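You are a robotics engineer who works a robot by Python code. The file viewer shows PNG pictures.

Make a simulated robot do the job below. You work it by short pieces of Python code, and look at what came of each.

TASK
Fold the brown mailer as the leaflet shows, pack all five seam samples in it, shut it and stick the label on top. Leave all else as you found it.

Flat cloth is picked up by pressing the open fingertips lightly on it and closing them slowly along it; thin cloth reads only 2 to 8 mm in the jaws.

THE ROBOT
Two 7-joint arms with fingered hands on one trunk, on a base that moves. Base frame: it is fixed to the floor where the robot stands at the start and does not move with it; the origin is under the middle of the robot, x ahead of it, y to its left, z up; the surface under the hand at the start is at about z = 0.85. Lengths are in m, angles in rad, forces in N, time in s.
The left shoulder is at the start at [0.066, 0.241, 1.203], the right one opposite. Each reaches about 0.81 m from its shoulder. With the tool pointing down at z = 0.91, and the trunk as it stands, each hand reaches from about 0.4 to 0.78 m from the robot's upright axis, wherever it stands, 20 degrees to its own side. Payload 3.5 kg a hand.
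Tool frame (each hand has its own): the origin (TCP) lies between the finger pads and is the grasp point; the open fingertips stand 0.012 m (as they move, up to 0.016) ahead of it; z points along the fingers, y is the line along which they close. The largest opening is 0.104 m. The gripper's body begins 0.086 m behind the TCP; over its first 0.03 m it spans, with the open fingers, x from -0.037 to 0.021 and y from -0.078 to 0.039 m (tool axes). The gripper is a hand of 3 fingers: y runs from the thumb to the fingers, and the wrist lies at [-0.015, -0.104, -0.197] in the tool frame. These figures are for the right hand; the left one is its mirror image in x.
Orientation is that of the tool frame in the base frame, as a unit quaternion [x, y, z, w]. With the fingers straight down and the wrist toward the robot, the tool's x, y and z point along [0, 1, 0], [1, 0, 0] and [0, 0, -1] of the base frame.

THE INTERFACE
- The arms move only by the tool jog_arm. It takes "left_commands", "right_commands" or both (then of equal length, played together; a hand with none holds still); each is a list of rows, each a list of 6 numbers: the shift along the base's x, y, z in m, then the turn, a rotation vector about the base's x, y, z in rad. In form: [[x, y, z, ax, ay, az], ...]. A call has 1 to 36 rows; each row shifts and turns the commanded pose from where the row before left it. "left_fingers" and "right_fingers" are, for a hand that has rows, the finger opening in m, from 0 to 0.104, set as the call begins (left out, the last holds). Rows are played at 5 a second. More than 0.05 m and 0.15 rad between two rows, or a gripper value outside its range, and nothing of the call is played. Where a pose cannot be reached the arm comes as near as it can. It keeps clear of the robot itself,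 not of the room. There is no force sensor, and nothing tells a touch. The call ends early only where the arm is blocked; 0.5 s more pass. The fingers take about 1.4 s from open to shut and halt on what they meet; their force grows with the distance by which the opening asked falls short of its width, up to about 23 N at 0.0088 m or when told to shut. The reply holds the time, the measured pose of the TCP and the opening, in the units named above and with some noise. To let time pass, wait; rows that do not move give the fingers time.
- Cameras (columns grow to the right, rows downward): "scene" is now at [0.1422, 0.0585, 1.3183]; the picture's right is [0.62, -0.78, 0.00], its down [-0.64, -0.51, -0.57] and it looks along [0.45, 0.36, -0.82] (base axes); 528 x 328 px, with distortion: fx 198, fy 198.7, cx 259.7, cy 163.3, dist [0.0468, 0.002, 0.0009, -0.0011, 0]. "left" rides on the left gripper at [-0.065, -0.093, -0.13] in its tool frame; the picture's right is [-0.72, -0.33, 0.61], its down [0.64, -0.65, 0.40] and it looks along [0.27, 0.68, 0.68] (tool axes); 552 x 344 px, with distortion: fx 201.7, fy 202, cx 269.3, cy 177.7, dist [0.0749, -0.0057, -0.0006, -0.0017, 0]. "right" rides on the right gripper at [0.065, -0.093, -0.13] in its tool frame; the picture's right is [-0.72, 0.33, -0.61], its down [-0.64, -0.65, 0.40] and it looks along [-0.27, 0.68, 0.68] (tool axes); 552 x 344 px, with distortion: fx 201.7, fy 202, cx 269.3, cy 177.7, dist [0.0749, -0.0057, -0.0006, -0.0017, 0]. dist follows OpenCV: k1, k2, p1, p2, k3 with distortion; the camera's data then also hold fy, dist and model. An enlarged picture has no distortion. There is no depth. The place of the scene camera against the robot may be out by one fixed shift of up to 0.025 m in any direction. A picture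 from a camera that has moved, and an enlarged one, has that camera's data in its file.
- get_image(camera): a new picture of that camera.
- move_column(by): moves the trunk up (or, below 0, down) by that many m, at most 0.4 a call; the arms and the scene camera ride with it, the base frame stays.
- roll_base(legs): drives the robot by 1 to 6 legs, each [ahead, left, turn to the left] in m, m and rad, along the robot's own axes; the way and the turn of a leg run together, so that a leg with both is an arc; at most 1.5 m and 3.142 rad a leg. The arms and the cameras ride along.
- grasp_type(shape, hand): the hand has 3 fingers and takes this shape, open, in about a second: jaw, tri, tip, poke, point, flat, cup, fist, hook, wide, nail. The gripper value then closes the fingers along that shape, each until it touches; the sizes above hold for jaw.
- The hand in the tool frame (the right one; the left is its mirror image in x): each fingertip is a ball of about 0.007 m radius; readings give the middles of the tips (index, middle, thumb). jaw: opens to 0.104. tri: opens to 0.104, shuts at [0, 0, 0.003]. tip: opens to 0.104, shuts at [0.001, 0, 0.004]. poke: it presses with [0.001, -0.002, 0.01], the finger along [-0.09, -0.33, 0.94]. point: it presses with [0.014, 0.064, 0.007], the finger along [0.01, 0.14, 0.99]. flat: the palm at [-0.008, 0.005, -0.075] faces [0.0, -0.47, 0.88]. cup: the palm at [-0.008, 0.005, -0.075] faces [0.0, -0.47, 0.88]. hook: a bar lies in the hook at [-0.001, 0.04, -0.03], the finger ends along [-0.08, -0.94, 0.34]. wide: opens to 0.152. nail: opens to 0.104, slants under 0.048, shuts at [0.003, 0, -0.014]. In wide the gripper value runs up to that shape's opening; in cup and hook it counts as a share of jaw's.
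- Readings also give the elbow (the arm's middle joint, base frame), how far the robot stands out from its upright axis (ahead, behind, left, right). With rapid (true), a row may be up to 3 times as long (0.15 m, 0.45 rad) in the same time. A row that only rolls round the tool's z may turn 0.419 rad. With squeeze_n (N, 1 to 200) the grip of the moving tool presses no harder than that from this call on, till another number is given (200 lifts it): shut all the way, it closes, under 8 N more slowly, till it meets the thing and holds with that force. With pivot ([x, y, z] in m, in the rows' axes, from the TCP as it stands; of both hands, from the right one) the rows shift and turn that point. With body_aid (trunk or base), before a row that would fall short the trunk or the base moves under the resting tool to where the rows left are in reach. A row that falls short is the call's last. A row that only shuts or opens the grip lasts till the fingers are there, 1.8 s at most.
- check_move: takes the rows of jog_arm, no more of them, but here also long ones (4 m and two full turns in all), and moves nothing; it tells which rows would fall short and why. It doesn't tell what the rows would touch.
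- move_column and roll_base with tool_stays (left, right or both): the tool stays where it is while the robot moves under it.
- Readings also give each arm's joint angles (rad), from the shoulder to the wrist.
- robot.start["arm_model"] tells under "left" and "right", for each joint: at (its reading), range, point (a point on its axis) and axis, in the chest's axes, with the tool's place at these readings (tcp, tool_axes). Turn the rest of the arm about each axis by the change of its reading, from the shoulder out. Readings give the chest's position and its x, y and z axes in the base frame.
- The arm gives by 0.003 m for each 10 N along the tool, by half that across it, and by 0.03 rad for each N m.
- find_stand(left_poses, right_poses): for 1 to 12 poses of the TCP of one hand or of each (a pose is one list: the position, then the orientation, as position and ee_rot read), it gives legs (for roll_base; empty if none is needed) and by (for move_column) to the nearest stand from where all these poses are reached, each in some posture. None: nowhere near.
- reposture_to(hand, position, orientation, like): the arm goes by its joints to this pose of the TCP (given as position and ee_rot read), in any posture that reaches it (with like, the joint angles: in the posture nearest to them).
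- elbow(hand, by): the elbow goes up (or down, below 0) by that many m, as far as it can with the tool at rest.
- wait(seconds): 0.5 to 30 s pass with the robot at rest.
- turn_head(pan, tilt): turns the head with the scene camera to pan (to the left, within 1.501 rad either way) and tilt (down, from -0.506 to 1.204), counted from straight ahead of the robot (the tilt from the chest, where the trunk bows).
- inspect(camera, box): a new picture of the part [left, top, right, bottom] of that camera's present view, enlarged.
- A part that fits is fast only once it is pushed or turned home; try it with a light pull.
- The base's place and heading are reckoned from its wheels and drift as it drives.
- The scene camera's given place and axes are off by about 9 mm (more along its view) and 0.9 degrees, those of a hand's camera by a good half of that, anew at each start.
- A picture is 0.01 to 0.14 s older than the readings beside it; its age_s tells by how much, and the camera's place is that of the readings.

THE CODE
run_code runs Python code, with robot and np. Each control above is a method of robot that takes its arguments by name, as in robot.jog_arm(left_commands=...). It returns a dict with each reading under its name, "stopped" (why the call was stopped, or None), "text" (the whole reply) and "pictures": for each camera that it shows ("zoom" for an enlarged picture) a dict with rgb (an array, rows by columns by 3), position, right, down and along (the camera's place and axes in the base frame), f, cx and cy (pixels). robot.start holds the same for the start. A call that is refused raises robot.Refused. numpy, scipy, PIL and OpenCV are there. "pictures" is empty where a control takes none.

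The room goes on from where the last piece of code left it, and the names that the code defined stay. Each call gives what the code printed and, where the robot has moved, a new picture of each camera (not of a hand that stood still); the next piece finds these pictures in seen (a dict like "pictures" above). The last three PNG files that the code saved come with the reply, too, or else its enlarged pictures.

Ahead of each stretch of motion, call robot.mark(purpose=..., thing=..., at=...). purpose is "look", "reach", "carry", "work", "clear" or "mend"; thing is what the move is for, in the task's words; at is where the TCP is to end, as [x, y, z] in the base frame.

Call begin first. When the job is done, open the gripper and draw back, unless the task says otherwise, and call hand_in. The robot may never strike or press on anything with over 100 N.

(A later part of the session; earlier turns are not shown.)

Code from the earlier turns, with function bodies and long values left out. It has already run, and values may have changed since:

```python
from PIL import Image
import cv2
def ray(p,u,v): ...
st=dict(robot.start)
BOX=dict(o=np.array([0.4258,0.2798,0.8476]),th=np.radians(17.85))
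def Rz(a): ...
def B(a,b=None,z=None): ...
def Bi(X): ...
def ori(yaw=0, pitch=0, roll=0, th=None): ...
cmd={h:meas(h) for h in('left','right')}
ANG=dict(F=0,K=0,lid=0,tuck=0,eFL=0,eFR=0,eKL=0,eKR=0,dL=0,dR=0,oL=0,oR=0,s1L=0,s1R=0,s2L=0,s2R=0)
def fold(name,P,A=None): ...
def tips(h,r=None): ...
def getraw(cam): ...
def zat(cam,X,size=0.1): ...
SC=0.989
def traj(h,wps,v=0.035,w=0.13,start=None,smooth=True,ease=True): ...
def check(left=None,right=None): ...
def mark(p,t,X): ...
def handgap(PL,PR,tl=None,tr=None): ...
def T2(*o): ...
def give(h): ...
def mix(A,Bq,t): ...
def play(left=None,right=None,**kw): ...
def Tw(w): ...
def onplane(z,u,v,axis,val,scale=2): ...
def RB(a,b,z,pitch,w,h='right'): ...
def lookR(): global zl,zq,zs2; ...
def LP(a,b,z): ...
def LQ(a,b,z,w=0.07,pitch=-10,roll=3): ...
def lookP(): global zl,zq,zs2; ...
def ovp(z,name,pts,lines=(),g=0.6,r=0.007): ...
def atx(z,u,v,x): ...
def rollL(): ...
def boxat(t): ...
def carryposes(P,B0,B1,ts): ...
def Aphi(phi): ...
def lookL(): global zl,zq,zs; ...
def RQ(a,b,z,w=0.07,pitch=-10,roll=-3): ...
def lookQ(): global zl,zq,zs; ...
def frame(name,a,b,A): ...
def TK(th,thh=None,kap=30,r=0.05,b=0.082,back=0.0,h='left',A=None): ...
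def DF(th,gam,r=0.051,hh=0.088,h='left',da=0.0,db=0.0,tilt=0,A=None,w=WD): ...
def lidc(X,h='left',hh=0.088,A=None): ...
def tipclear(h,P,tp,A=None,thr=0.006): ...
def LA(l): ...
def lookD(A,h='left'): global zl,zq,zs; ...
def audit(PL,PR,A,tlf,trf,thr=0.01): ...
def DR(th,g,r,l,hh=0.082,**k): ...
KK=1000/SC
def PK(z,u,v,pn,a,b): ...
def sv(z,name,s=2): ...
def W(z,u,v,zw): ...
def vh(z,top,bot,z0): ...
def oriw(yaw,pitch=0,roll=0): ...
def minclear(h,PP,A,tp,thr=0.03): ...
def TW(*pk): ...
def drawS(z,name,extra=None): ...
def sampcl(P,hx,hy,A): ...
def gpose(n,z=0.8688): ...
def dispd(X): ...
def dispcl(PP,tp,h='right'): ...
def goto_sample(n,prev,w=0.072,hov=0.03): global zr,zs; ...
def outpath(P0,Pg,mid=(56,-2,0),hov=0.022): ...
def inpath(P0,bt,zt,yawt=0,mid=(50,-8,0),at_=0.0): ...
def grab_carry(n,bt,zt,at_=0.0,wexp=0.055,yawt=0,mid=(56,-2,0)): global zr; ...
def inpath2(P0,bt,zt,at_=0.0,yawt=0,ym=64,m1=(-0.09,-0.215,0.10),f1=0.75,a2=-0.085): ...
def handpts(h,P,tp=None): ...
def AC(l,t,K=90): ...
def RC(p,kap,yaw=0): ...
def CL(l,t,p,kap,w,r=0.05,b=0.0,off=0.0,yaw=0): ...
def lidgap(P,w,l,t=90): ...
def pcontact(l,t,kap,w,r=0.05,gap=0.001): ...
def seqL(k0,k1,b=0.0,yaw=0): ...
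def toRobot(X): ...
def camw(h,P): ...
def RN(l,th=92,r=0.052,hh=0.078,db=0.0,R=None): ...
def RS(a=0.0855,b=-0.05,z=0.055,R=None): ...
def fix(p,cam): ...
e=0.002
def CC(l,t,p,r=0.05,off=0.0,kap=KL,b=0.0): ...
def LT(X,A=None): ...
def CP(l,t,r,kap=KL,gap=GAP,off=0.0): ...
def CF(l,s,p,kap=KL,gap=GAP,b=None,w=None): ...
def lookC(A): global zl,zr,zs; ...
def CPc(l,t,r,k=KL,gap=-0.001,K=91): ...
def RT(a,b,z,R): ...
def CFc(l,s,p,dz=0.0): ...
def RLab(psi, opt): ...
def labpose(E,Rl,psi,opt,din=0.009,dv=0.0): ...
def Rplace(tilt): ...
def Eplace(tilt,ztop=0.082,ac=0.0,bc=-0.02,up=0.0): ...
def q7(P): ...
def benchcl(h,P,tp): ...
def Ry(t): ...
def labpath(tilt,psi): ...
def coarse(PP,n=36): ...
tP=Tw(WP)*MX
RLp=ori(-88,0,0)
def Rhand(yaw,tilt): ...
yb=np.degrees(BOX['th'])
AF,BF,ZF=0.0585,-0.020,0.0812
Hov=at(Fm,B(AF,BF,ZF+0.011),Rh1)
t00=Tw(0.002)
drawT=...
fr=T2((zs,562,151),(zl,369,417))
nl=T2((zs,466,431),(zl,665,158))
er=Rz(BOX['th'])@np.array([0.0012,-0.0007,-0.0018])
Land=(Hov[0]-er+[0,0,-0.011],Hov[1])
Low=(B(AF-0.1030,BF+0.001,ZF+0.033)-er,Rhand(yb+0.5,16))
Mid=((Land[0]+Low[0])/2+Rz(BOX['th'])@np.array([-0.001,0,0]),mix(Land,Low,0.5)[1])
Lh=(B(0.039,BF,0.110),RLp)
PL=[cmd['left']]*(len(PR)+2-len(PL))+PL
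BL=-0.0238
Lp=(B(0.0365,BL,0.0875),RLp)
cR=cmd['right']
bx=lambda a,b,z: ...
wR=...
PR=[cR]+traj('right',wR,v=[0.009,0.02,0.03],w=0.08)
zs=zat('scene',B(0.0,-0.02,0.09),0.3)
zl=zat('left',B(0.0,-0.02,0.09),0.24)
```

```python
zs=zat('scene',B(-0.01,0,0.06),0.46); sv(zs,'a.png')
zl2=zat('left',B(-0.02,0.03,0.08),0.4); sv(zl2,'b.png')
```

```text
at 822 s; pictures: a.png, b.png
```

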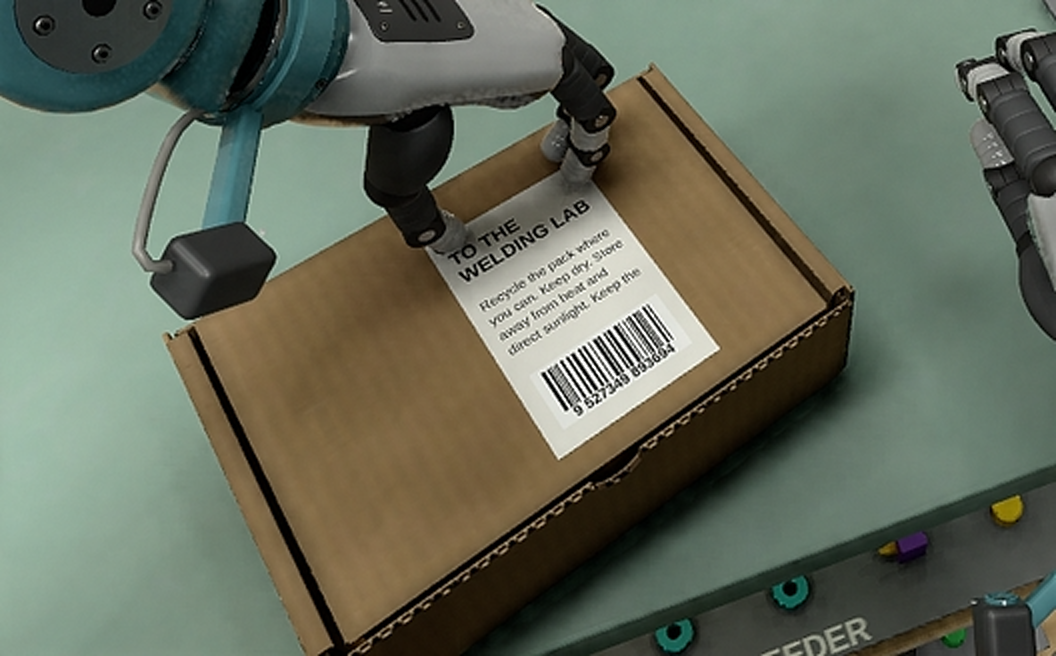

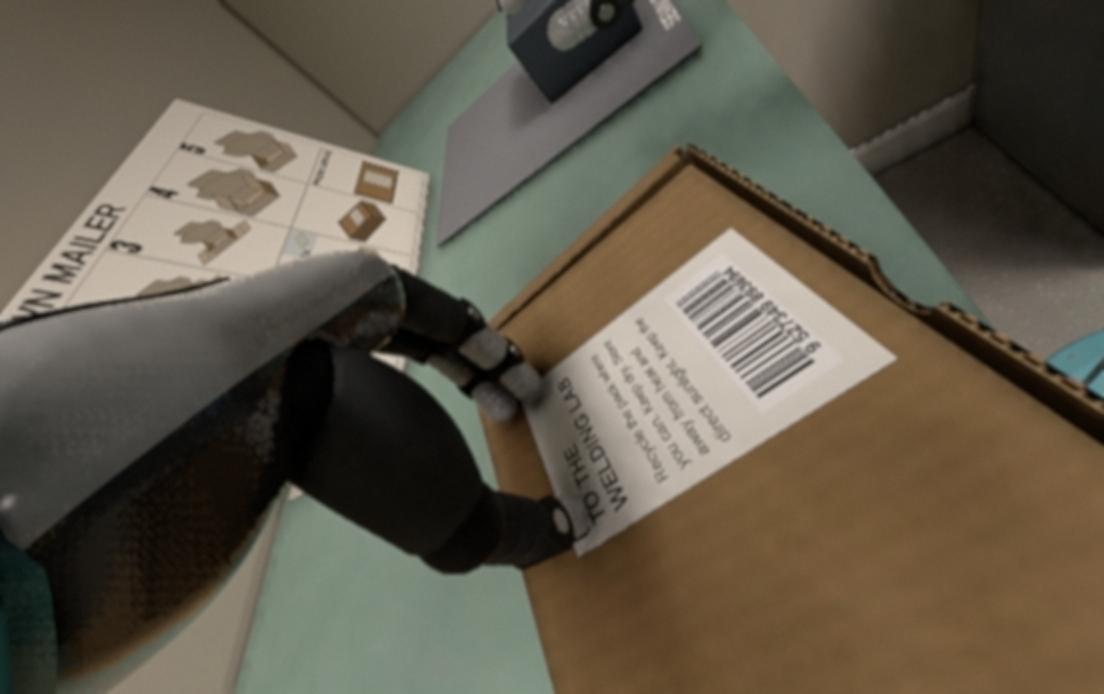

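```python
zs=zat('scene',B(-0.01,-0.02,0.06),0.36); sv(zs,'zs.png')
zl=zat('left',B(-0.01,-0.02,0.08),0.25); sv(zl,'zl.png')
zr=zat('right',B(-0.01,-0.02,0.08),0.3); sv(zr,'zr.png')
print(ANG); print(Bi(tips('left'))); print(give('left'))
```

```text
{'F': 86.85485496127784, 'K': 90.6920534873711, 'lid': 55.151327521616786, 'tuck': 98.65560458650305, 'eFL': 90, 'eFR': 90, 'eKL': 90, 'eKR': 90, 'dL': 88.2985877201374, 'dR': 89, 'oL': 90, 'oR': 90, 's1L': 88, 's1R': 90, 's2L': 92, 's2R': 90}
[[ 0.0302 -0.0544  0.0877]
 [ 0.0471 -0.0553  0.0868]
 [ 0.0347  0.0066  0.0882]]
[-0.0008 -0.0009  0.0039]
at 822 s; pictures: zs.png, zl.png, zr.png
```

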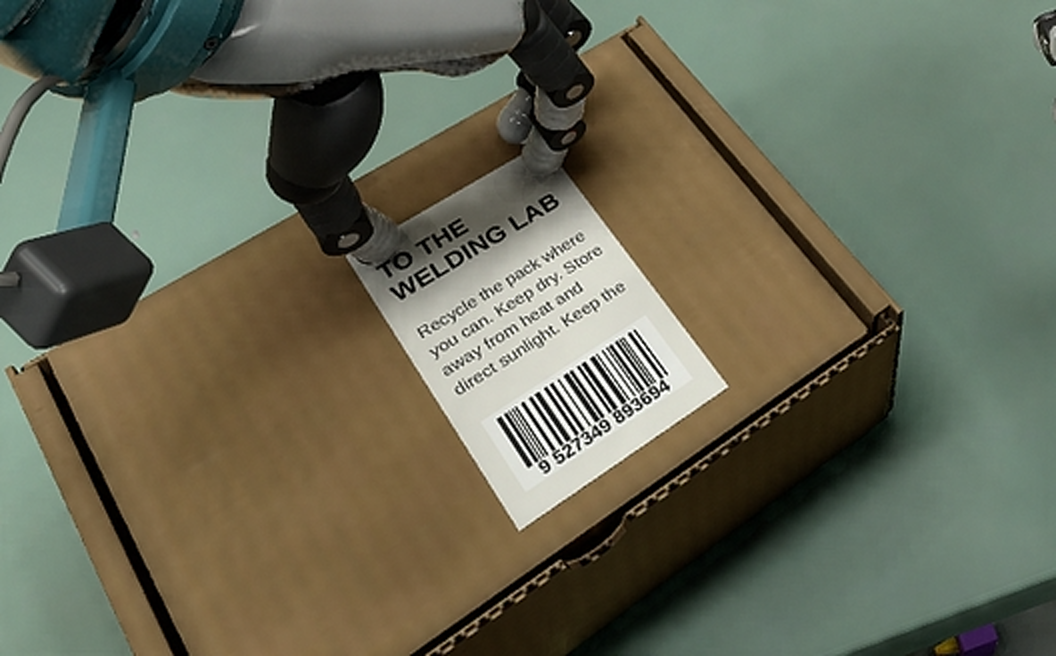

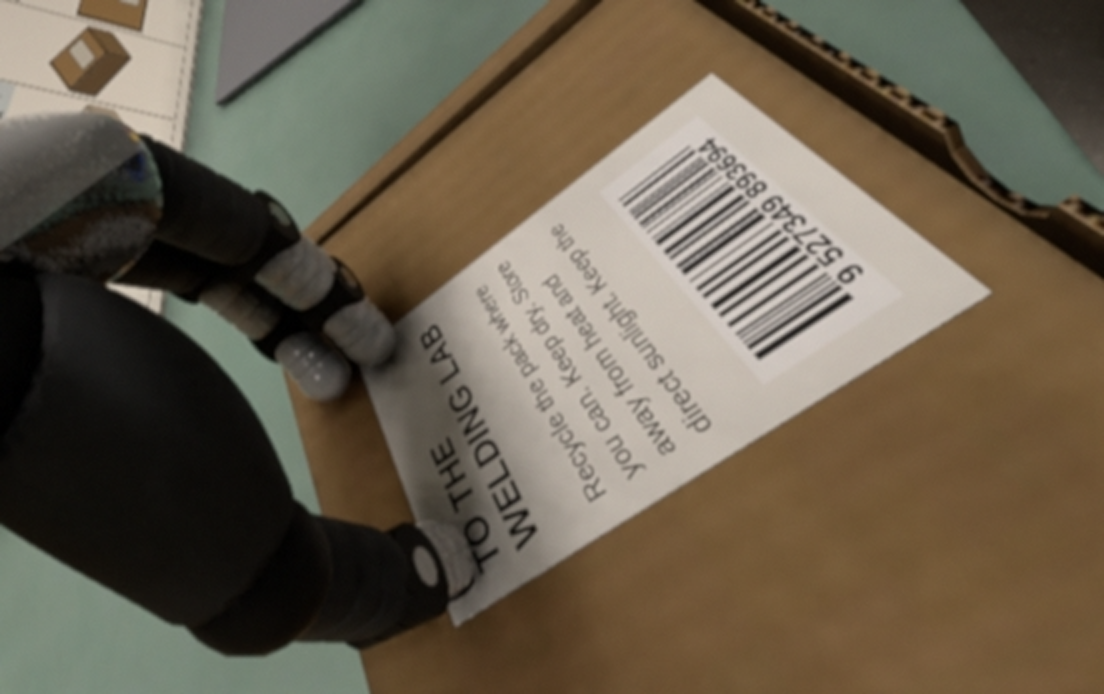

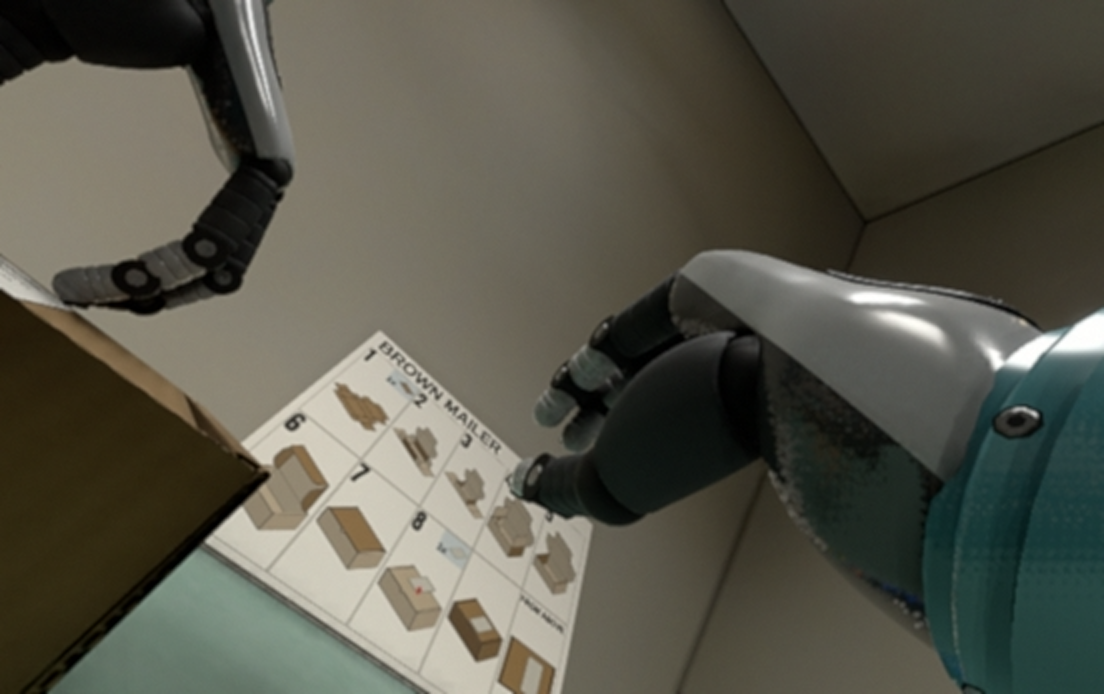

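```python
def onz(z,u,v,h,s=2):
    o,d=ray(z,(u+.5)/s-.5,(v+.5)/s-.5); t=(BOX['o'][2]+h-o[2])/d[2]; return Bi(o+d*t)
for n,(u,v,h) in dict(oRr=(640,18,0.077),oRf=(903,316,0.077),oLr=(7,370,0.077),nl=(519,530,0.078),nr=(728,389,0.078),fl=(345,256,0.080)).items():
    print('scene',n,onz(zs,u,v,h).round(4))
for n,(u,v,h) in dict(nl=(991,292,0.078),nr=(711,73,0.078),fl=(456,627,0.080)).items():
    print('left',n,onz(zl,u,v,h).round(4))
print(fold('oR',[[0.0776*KK*SC/1000,(-0.1968-e)*KK*SC/1000,0.002]],ANG), fold('oL',[[0.0776*KK*SC/1000,(0.1968+e)*KK*SC/1000,0.002]],ANG))
p=getraw('scene'); Image.fromarray(cv2.resize(p['rgb'],None,fx=2,fy=2,interpolation=cv2.INTER_CUBIC)).save('s.png')
```

```text
scene oRr [ 0.0704 -0.1181  0.077 ]
scene oRf [-0.0863 -0.119   0.077 ]
scene oLr [0.0695 0.1205 0.077 ]
scene nl [-0.0727  0.0165  0.078 ]
scene nr [-0.0733 -0.0584  0.078 ]
scene fl [0.0411 0.017  0.08  ]
left nl [-0.0723  0.0166  0.078 ]
left nr [-0.0724 -0.0587  0.078 ]
left fl [0.0408 0.0167 0.08  ]
[[ 0.0776 -0.1177  0.0811]] [[0.0776 0.1177 0.0811]]
at 822 s; pictures: s.png
```

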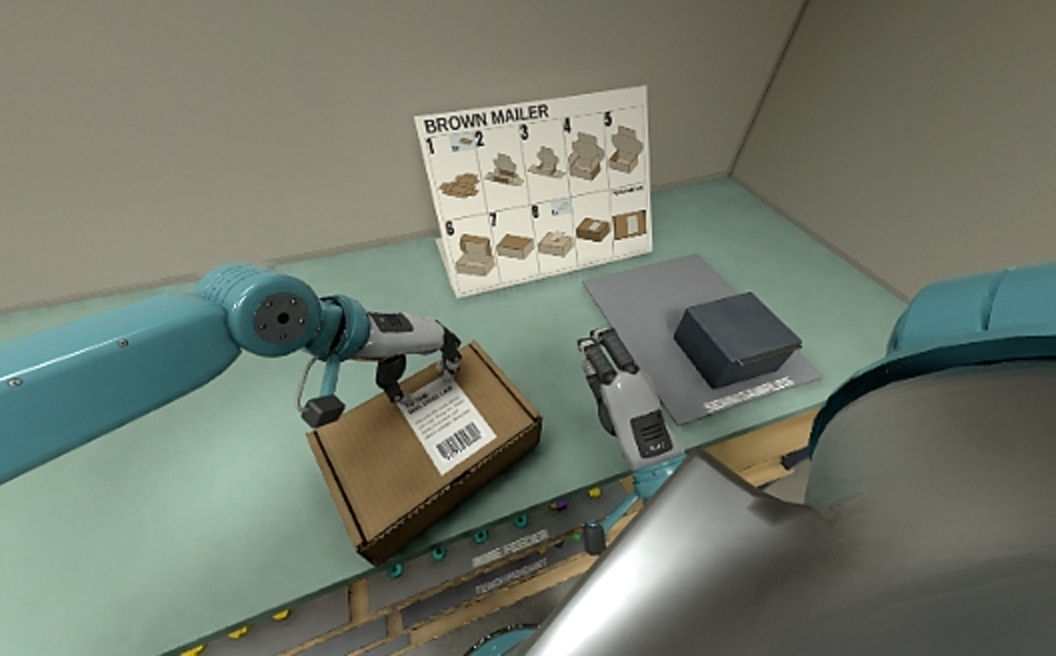

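```python
BL=-0.021
mark('work','label',B(-0.016,BL,0.0855))
P=traj('left',[(B(0.033,-0.0235,0.099),RLp),(B(-0.012,BL,0.099),RLp),(B(-0.016,BL,0.091),RLp),(B(-0.016,BL,0.0855),RLp)],v=[0.008,0.02,0.008,0.004])
P=P+[P[-1]]*2
print(len(P)); 
if check(left=P):
    play(left=P); print(give('left'),Bi(tips('left')))
zl=zat('left',B(-0.02,-0.02,0.08),0.25); sv(zl,'zl.png')
zs=zat('scene',B(-0.01,-0.02,0.06),0.36); sv(zs,'zs.png')
```

```text
10
left: every row is in reach
left box [-0.0172 -0.0203  0.0899] err [-0.0012  0.0007  0.0044] rot [-0.0022 -0.0018 -0.0069] w 0.0452 jaw q [1.428, 0.024, -1.766, 1.517, 1.419, -0.717, -0.108]
    tips [[-0.0221, -0.0495, 0.0867], [-0.0055, -0.0478, 0.0865], [-0.018, 0.011, 0.0867]] elbow [-0.0581  0.352   0.3463]
right box [-0.083  -0.1884  0.1444] err [ 0.0027 -0.0001 -0.0016] rot [-0.0024 -0.0019 -0.0027] w 0.0161 jaw q [-0.787, 0.529, -0.326, 2.19, 1.072, 1.175, -1.063]
    tips [[-0.0731, -0.1841, 0.157], [-0.0788, -0.2004, 0.1586], [-0.0848, -0.1878, 0.1284]] elbow [-0.4953 -0.2843  0.2308]
stopped None t 824.1
[-0.0012  0.0007  0.0044] [[-0.0221 -0.0495  0.0867]
 [-0.0055 -0.0478  0.0865]
 [-0.018   0.011   0.0867]]
at 824 s; pictures: scene, left, zl.png, zs.png
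```

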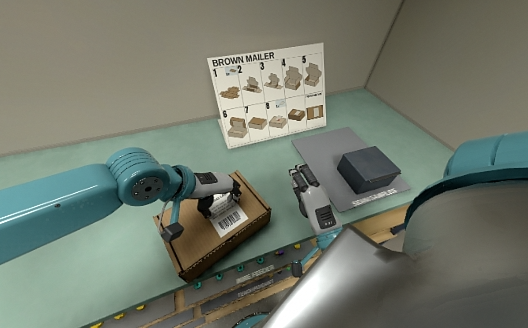

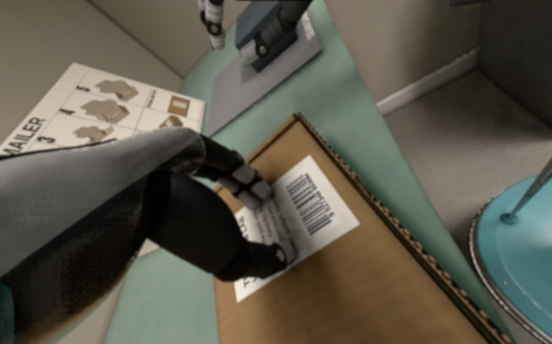

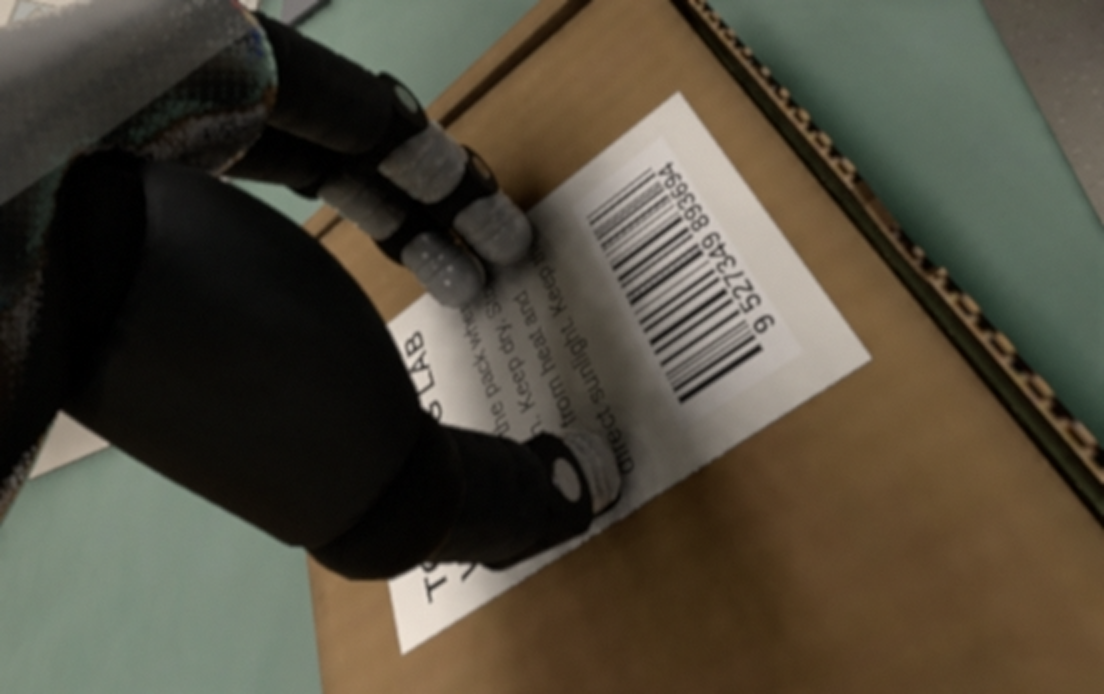

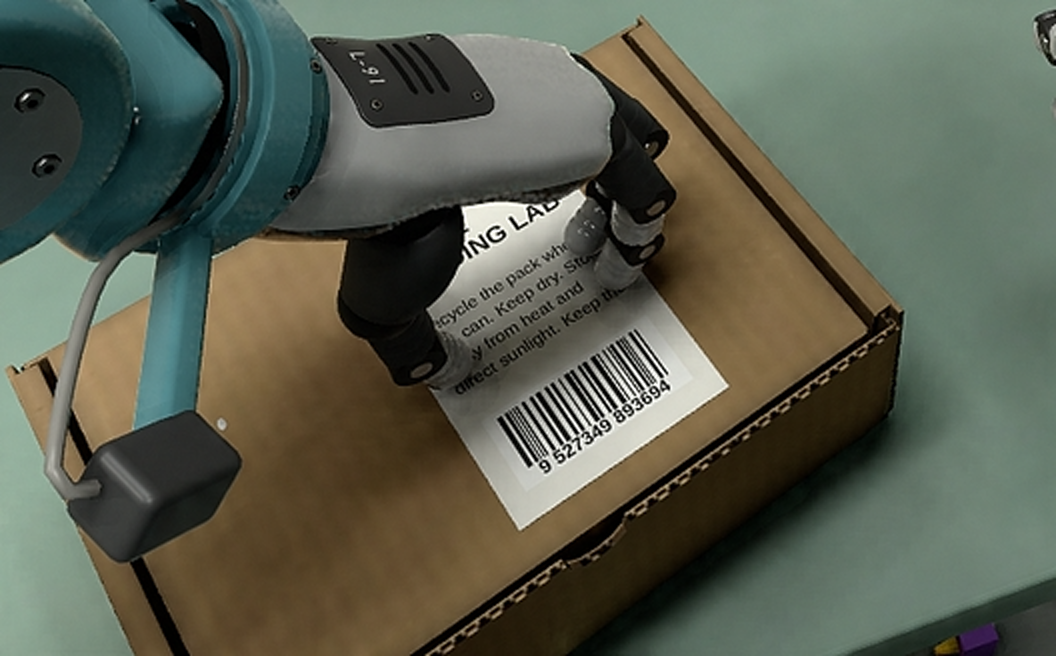

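```python
BL=-0.022
mark('work','label',B(-0.057,BL,0.084))
P=traj('left',[(B(-0.019,BL,0.097),RLp),(B(-0.053,BL,0.097),RLp),(B(-0.057,BL,0.0895),RLp),(B(-0.057,BL,0.084),RLp)],v=[0.008,0.02,0.008,0.004])
P=P+[P[-1]]*2
if check(left=P):
    play(left=P); print(give('left'),Bi(tips('left')))
zl=zat('left',B(-0.02,-0.02,0.08),0.25); sv(zl,'zl.png')
zs=zat('scene',B(-0.01,-0.02,0.06),0.36); sv(zs,'zs.png')
```

```text
left: every row is in reach
left box [-0.0572 -0.0223  0.088 ] err [-0.0002 -0.0003  0.004 ] rot [-0.0042 -0.0015 -0.0029] w 0.0461 jaw q [1.422, 0.038, -1.792, 1.669, 1.248, -0.724, 0.108]
    tips [[-0.0621, -0.0516, 0.0848], [-0.0452, -0.0499, 0.0847], [-0.058, 0.0085, 0.0862]] elbow [-0.0593  0.3569  0.3502]
right box [-0.0829 -0.1883  0.1443] err [ 0.0028 -0.     -0.0017] rot [-0.0024 -0.0019 -0.0027] w 0.0161 jaw q [-0.787, 0.529, -0.326, 2.19, 1.072, 1.175, -1.063]
    tips [[-0.073, -0.1841, 0.1569], [-0.0787, -0.2004, 0.1585], [-0.0847, -0.1878, 0.1283]] elbow [-0.4953 -0.2843  0.2308]
stopped None t 826.2
[-0.0002 -0.0003  0.004 ] [[-0.0621 -0.0516  0.0848]
 [-0.0452 -0.0499  0.0847]
 [-0.058   0.0085  0.0862]]
at 826 s; pictures: scene, left, zl.png, zs.png
```

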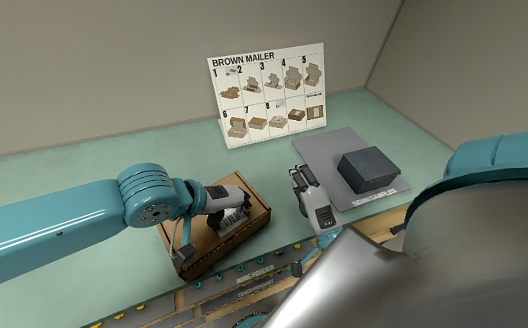

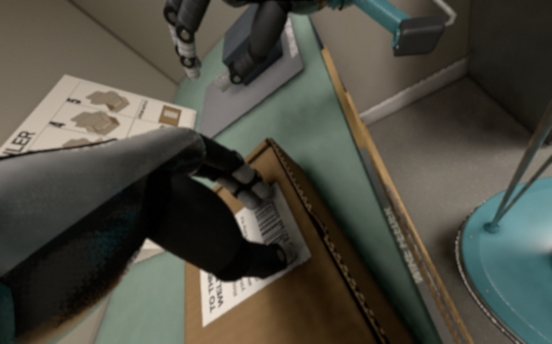

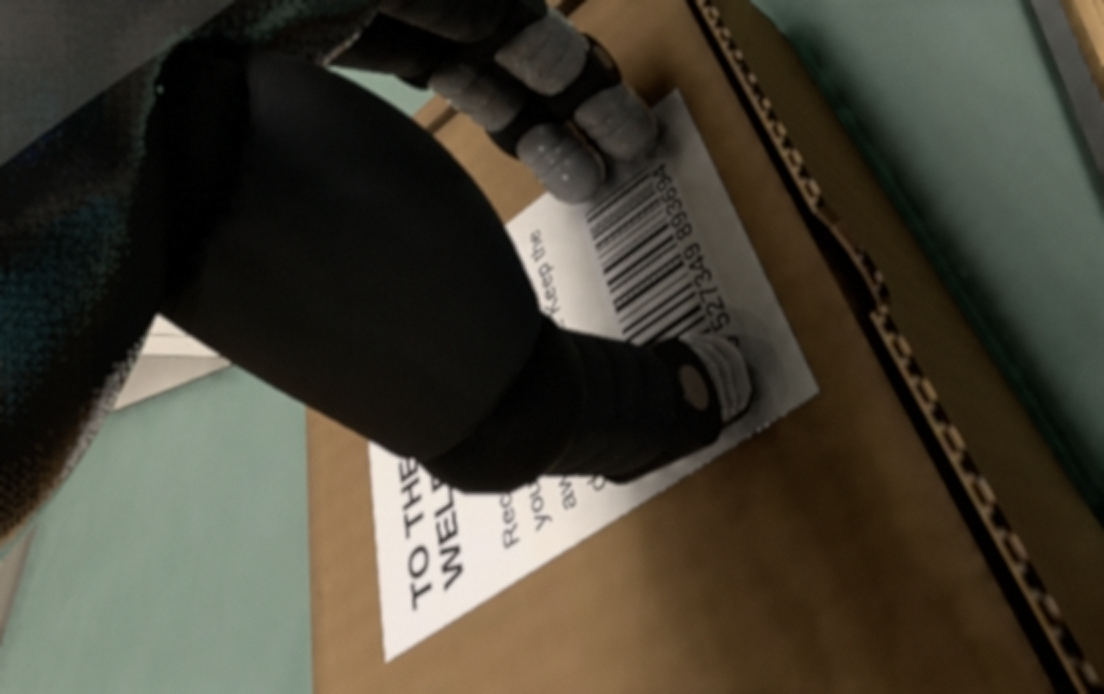

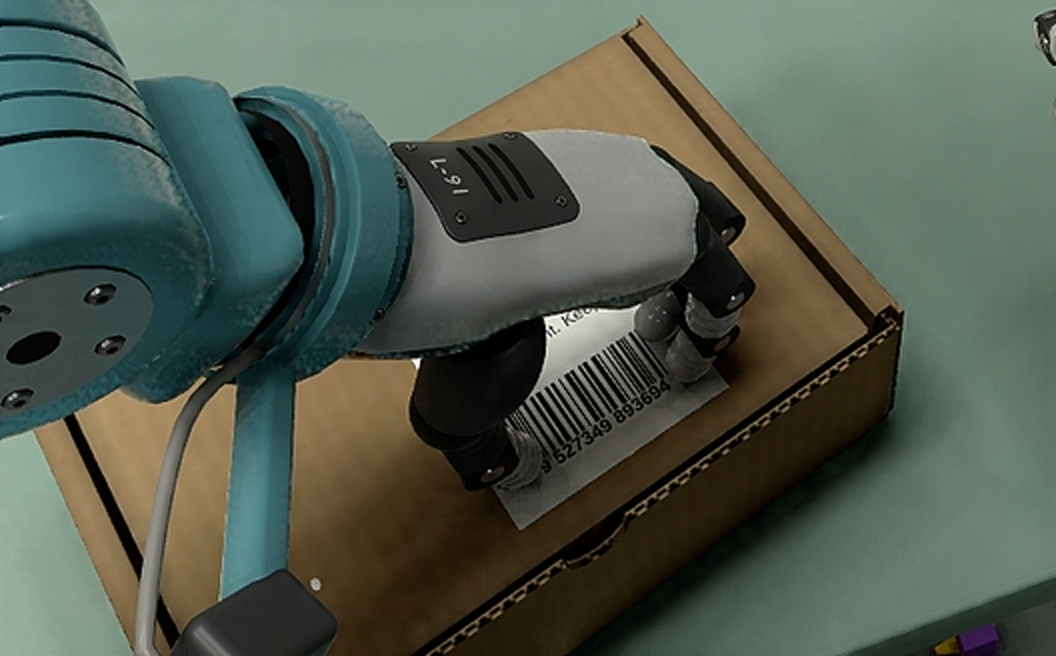

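```python
mark('carry','mailer',B(-0.022,BL,0.084))
P=traj('left',[(B(-0.022,BL,0.084),RLp)],v=0.007)
if check(left=P):
    play(left=P); print(give('left'),Bi(tips('left')))
zl=zat('left',B(0.0,-0.02,0.08),0.25); sv(zl,'zl.png')
zs=zat('scene',B(0.0,0.0,0.04),0.42); sv(zs,'zs.png')
```

```text
left: every row is in reach
left box [-0.0241 -0.0221  0.0894] err [-0.0021 -0.0001  0.0054] rot [-0.0062 -0.0013 -0.0089] w 0.0454 jaw q [1.417, 0.028, -1.761, 1.543, 1.384, -0.721, -0.073]
    tips [[-0.0291, -0.0514, 0.0863], [-0.0121, -0.0522, 0.0851], [-0.025, 0.0092, 0.0865]] elbow [-0.0613  0.3534  0.3451]
right box [-0.0833 -0.1883  0.1445] err [ 0.0024 -0.     -0.0015] rot [-0.0024 -0.0019 -0.0027] w 0.0161 jaw q [-0.787, 0.529, -0.326, 2.19, 1.072, 1.175, -1.063]
    tips [[-0.0734, -0.1841, 0.1571], [-0.0791, -0.2003, 0.1587], [-0.0851, -0.1878, 0.1285]] elbow [-0.4953 -0.2843  0.2308]
stopped None t 827.9
[-0.0021 -0.0001  0.0054] [[-0.0291 -0.0514  0.0863]
 [-0.0121 -0.0522  0.0851]
 [-0.025   0.0092  0.0865]]
at 828 s; pictures: scene, left, zl.png, zs.png
```

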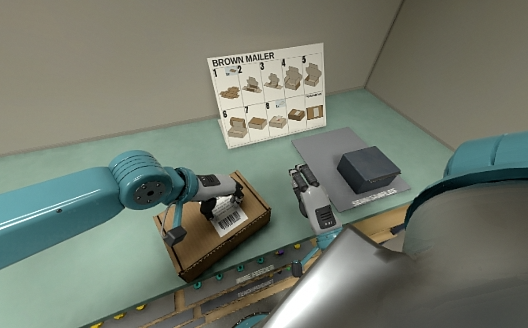

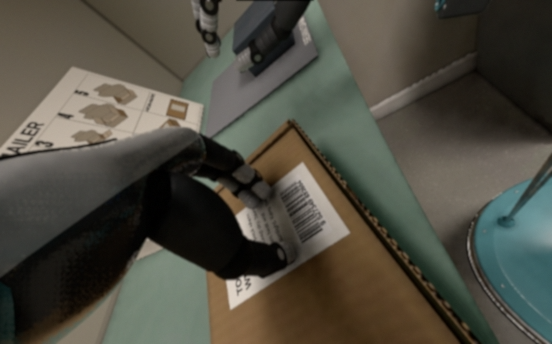

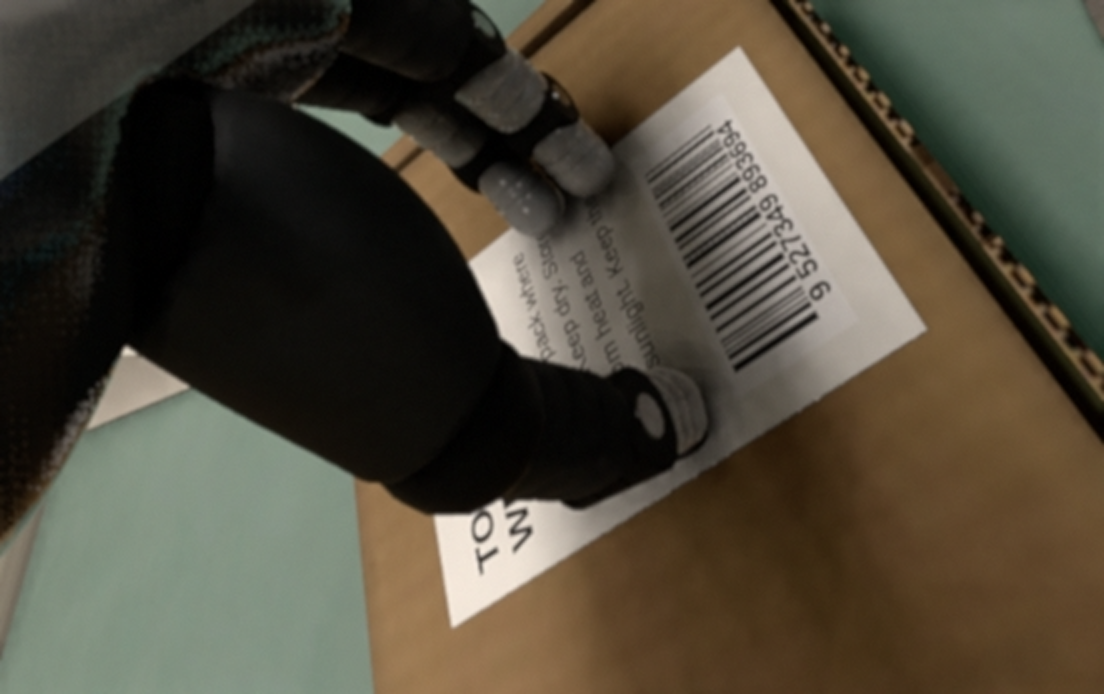

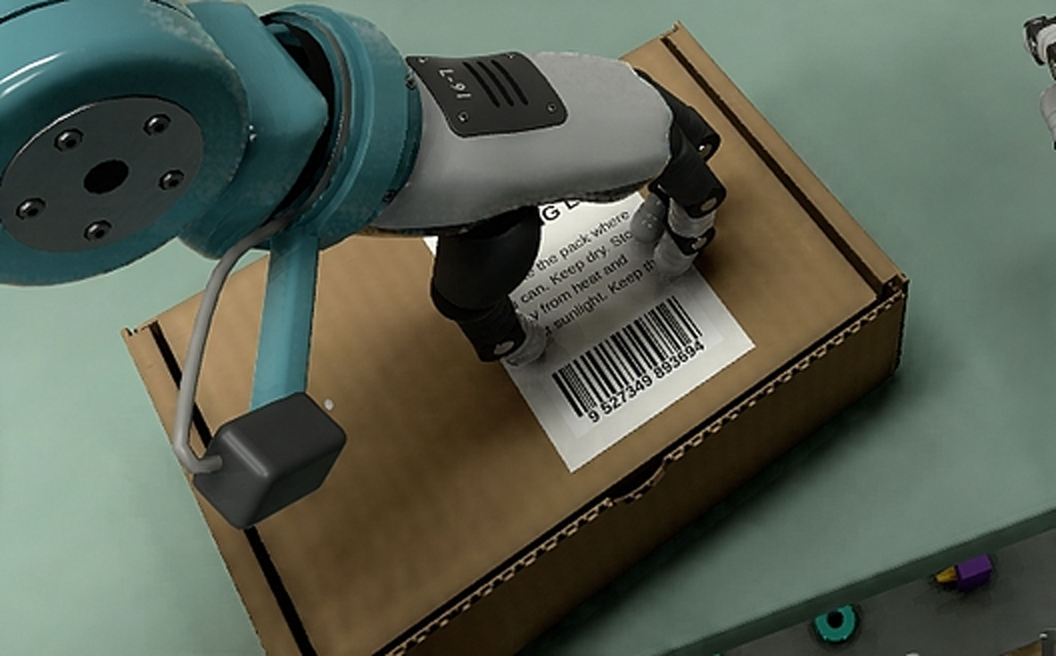

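```python
zs=zat('scene',B(-0.085,0.10,0.01),0.2); sv(zs,'zs.png')
zl=zat('left',B(-0.085,0.08,0.02),0.3); sv(zl,'zl.png')
print(B(-0.0865,0.1205,0))
```

```text
[0.2716 0.2274 0.8514]
at 828 s; pictures: zs.png, zl.png
```

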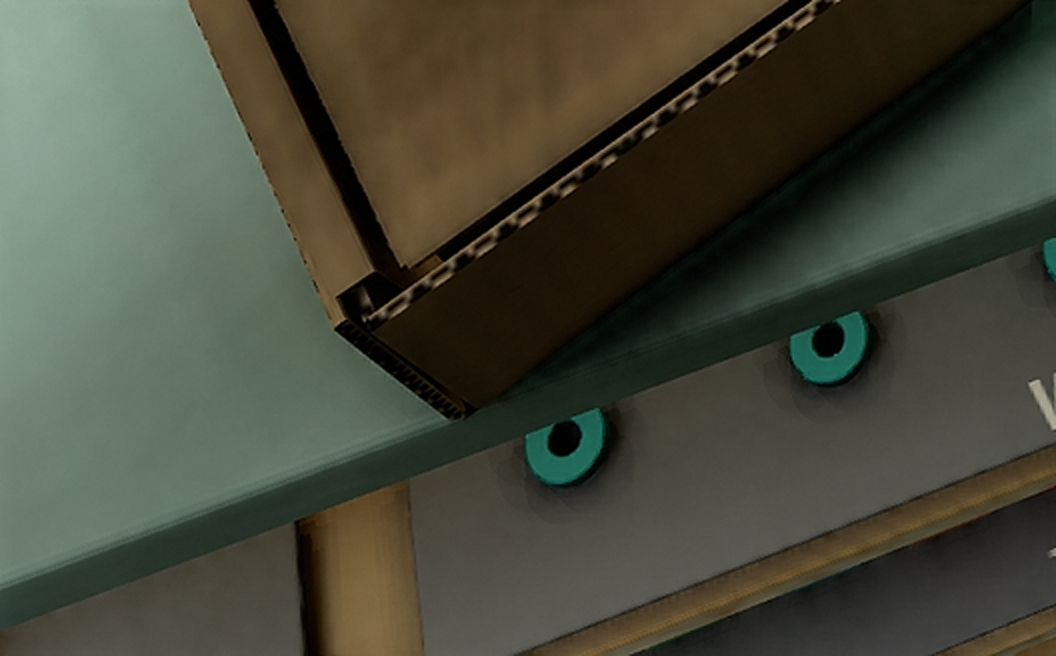

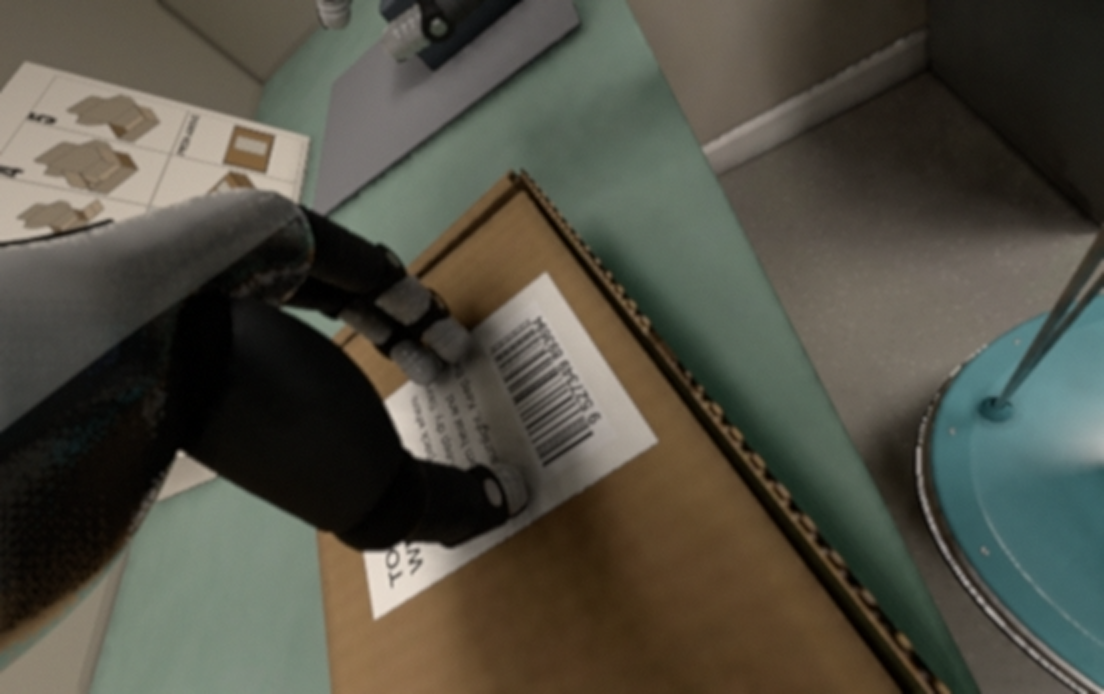

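```python
Rn=ori(-98,0,8)
tl=np.array(st['left_fingertips'])
print((tl@Rn.T)@Rz(BOX['th']))
wps=[(B(-0.026,BL,0.101),RLp),(B(-0.095,0.0,0.103),ori(-95,0,5)),(B(-0.116,0.008,0.085),Rn),(B(-0.114,0.010,0.056),Rn),(B(-0.103,0.010,0.053),Rn)]
P1=traj('left',wps,v=[0.009,0.028,0.016,0.014,0.008])
P2=traj('left',[(B(-0.073,0.010,0.053),Rn)],v=0.008,start=P1[-1])
print(len(P1),len(P2)); ok=check(left=P1+P2)
for p,R in P1+P2: print(Bi(p).round(3), Bi(p+R@np.array([-0.065,-0.093,-0.13])).round(3), Bi(tl@R.T+p)[:,[0,2]].round(3).tolist())
```

```text
[[-0.0093 -0.0281 -0.0041]
 [ 0.0074 -0.0317 -0.0029]
 [ 0.0046  0.031  -0.0027]]
11 5
left: every row is in reach
[-0.022 -0.022  0.09 ] [-0.091  0.068  0.22 ] [[-0.027, 0.087], [-0.01, 0.085], [-0.024, 0.087]]
[-0.025 -0.022  0.099] [-0.093  0.068  0.229] [[-0.029, 0.096], [-0.012, 0.095], [-0.026, 0.096]]
[-0.033 -0.02   0.102] [-0.101  0.073  0.23 ] [[-0.038, 0.098], [-0.021, 0.097], [-0.033, 0.099]]
[-0.064 -0.01   0.103] [-0.132  0.086  0.229] [[-0.07, 0.099], [-0.054, 0.099], [-0.063, 0.1]]
[-0.093 -0.001  0.103] [-0.161  0.098  0.227] [[-0.101, 0.099], [-0.084, 0.099], [-0.09, 0.1]]
[-0.109  0.005  0.097] [-0.177  0.106  0.219] [[-0.118, 0.093], [-0.101, 0.094], [-0.105, 0.094]]
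[-0.116  0.008  0.084] [-0.185  0.112  0.204] [[-0.125, 0.08], [-0.109, 0.081], [-0.111, 0.082]]
[-0.115  0.009  0.068] [-0.184  0.113  0.188] [[-0.125, 0.064], [-0.108, 0.065], [-0.111, 0.066]]
[-0.114  0.01   0.056] [-0.183  0.114  0.176] [[-0.123, 0.052], [-0.107, 0.053], [-0.109, 0.054]]
[-0.108  0.01   0.053] [-0.177  0.114  0.173] [[-0.117, 0.049], [-0.101, 0.051], [-0.103, 0.051]]
[-0.103  0.01   0.053] [-0.172  0.114  0.173] [[-0.112, 0.049], [-0.096, 0.05], [-0.098, 0.05]]
[-0.099  0.01   0.053] [-0.168  0.114  0.173] [[-0.109, 0.049], [-0.092, 0.05], [-0.095, 0.05]]
[-0.092  0.01   0.053] [-0.16   0.114  0.173] [[-0.101, 0.049], [-0.084, 0.05], [-0.087, 0.05]]
[-0.084  0.01   0.053] [-0.153  0.114  0.173] [[-0.094, 0.049], [-0.077, 0.05], [-0.08, 0.05]]
[-0.077  0.01   0.053] [-0.145  0.114  0.173] [[-0.086, 0.049], [-0.069, 0.05], [-0.072, 0.05]]
[-0.073  0.01   0.053] [-0.142  0.114  0.173] [[-0.082, 0.049], [-0.066, 0.05], [-0.068, 0.05]]
at 828 s; pictures: scene
```

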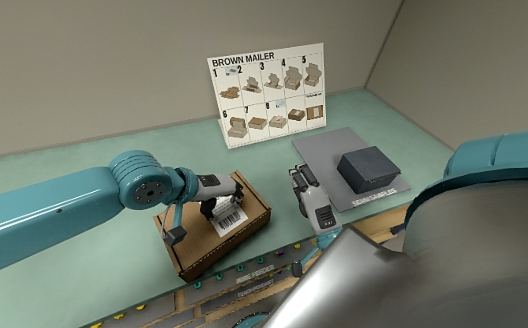

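```python
mark('mend','mailer',B(-0.073,0.010,0.053))
play(left=P1+P2); print(give('left'))
zs=zat('scene',B(0.0,0.0,0.04),0.5); sv(zs,'zs.png')
```

```text
left box [-0.0731  0.0106  0.0529] err [-0.0001  0.0006 -0.0001] rot [ 0.0057  0.0022 -0.0027] w 0.0441 jaw q [1.422, 0.117, -1.922, 1.796, 1.077, -0.625, 0.051]
    tips [[-0.0824, -0.0174, 0.0487], [-0.0659, -0.0198, 0.0498], [-0.0684, 0.0416, 0.0504]] elbow [-0.0624  0.3795  0.3461]
right box [-0.0827 -0.1885  0.1443] err [ 0.003  -0.0002 -0.0017] rot [-0.0024 -0.0019 -0.0027] w 0.0161 jaw q [-0.785, 0.527, -0.326, 2.189, 1.072, 1.176, -1.061]
    tips [[-0.0729, -0.1842, 0.1569], [-0.0785, -0.2005, 0.1585], [-0.0845, -0.1879, 0.1283]] elbow [-0.4953 -0.2843  0.2308]
stopped None t 831.4
[-0.0001  0.0006 -0.0001]
at 831 s; pictures: scene, left, zs.png
```

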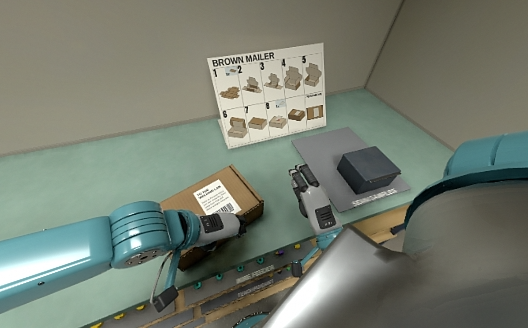

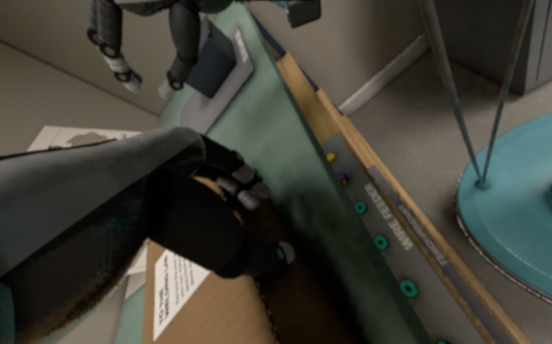

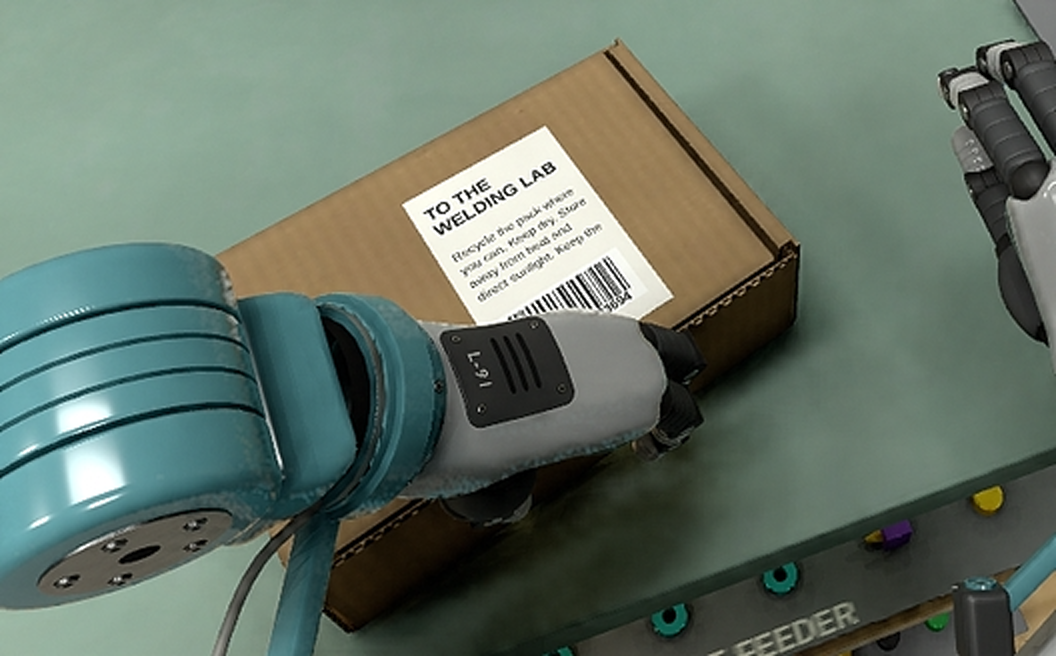

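```python
PL=traj('left',[(B(-0.092,0.012,0.062),Rn),(B(-0.092,0.035,0.125),ori(-94,0,5)),(B(-0.045,0.20,0.20),ori(-80,0,0))],v=[0.012,0.03,0.04])
pr,Rr=cmd['right']
PR=traj('right',[(pr+np.array([0.02,-0.04,0.04]),Rr)],v=0.008)
if check(left=PL,right=PR):
    mark('clear','mailer',PL[-1][0])
    play(left=PL,right=PR,lf=0.104,rf=0.104)
zs=zat('scene',B(0.02,0.0,0.04),0.42); sv(zs,'zs.png')
zl=zat('left',B(0.02,0.0,0.06),0.4); sv(zl,'zl.png')
```

```text
left: every row is in reach
right: every row is in reach
left box [-0.0435  0.2025  0.2035] err [0.0015 0.0025 0.0035] rot [-0.0001 -0.002  -0.0041] w 0.0969 jaw q [1.717, 0.824, -1.733, 2.215, 1.604, -0.806, -0.106]
    tips [[-0.0388, 0.1437, 0.2001], [-0.0223, 0.1464, 0.1998], [-0.0541, 0.2616, 0.2013]] elbow [-0.1425  0.5685  0.4338]
right box [-0.0768 -0.2321  0.1847] err [ 0.0002  0.     -0.0013] rot [-0.0022  0.0014 -0.0017] w 0.1031 jaw q [-0.911, 0.649, -0.147, 2.325, 1.211, 1.15, -1.056]
    tips [[-0.0544, -0.2294, 0.238], [-0.0587, -0.2469, 0.2409], [-0.0931, -0.2309, 0.1287]] elbow [-0.4975 -0.3176  0.2661]
stopped None t 833.8
at 837 s; pictures: scene, right, left, zs.png, zl.png
```

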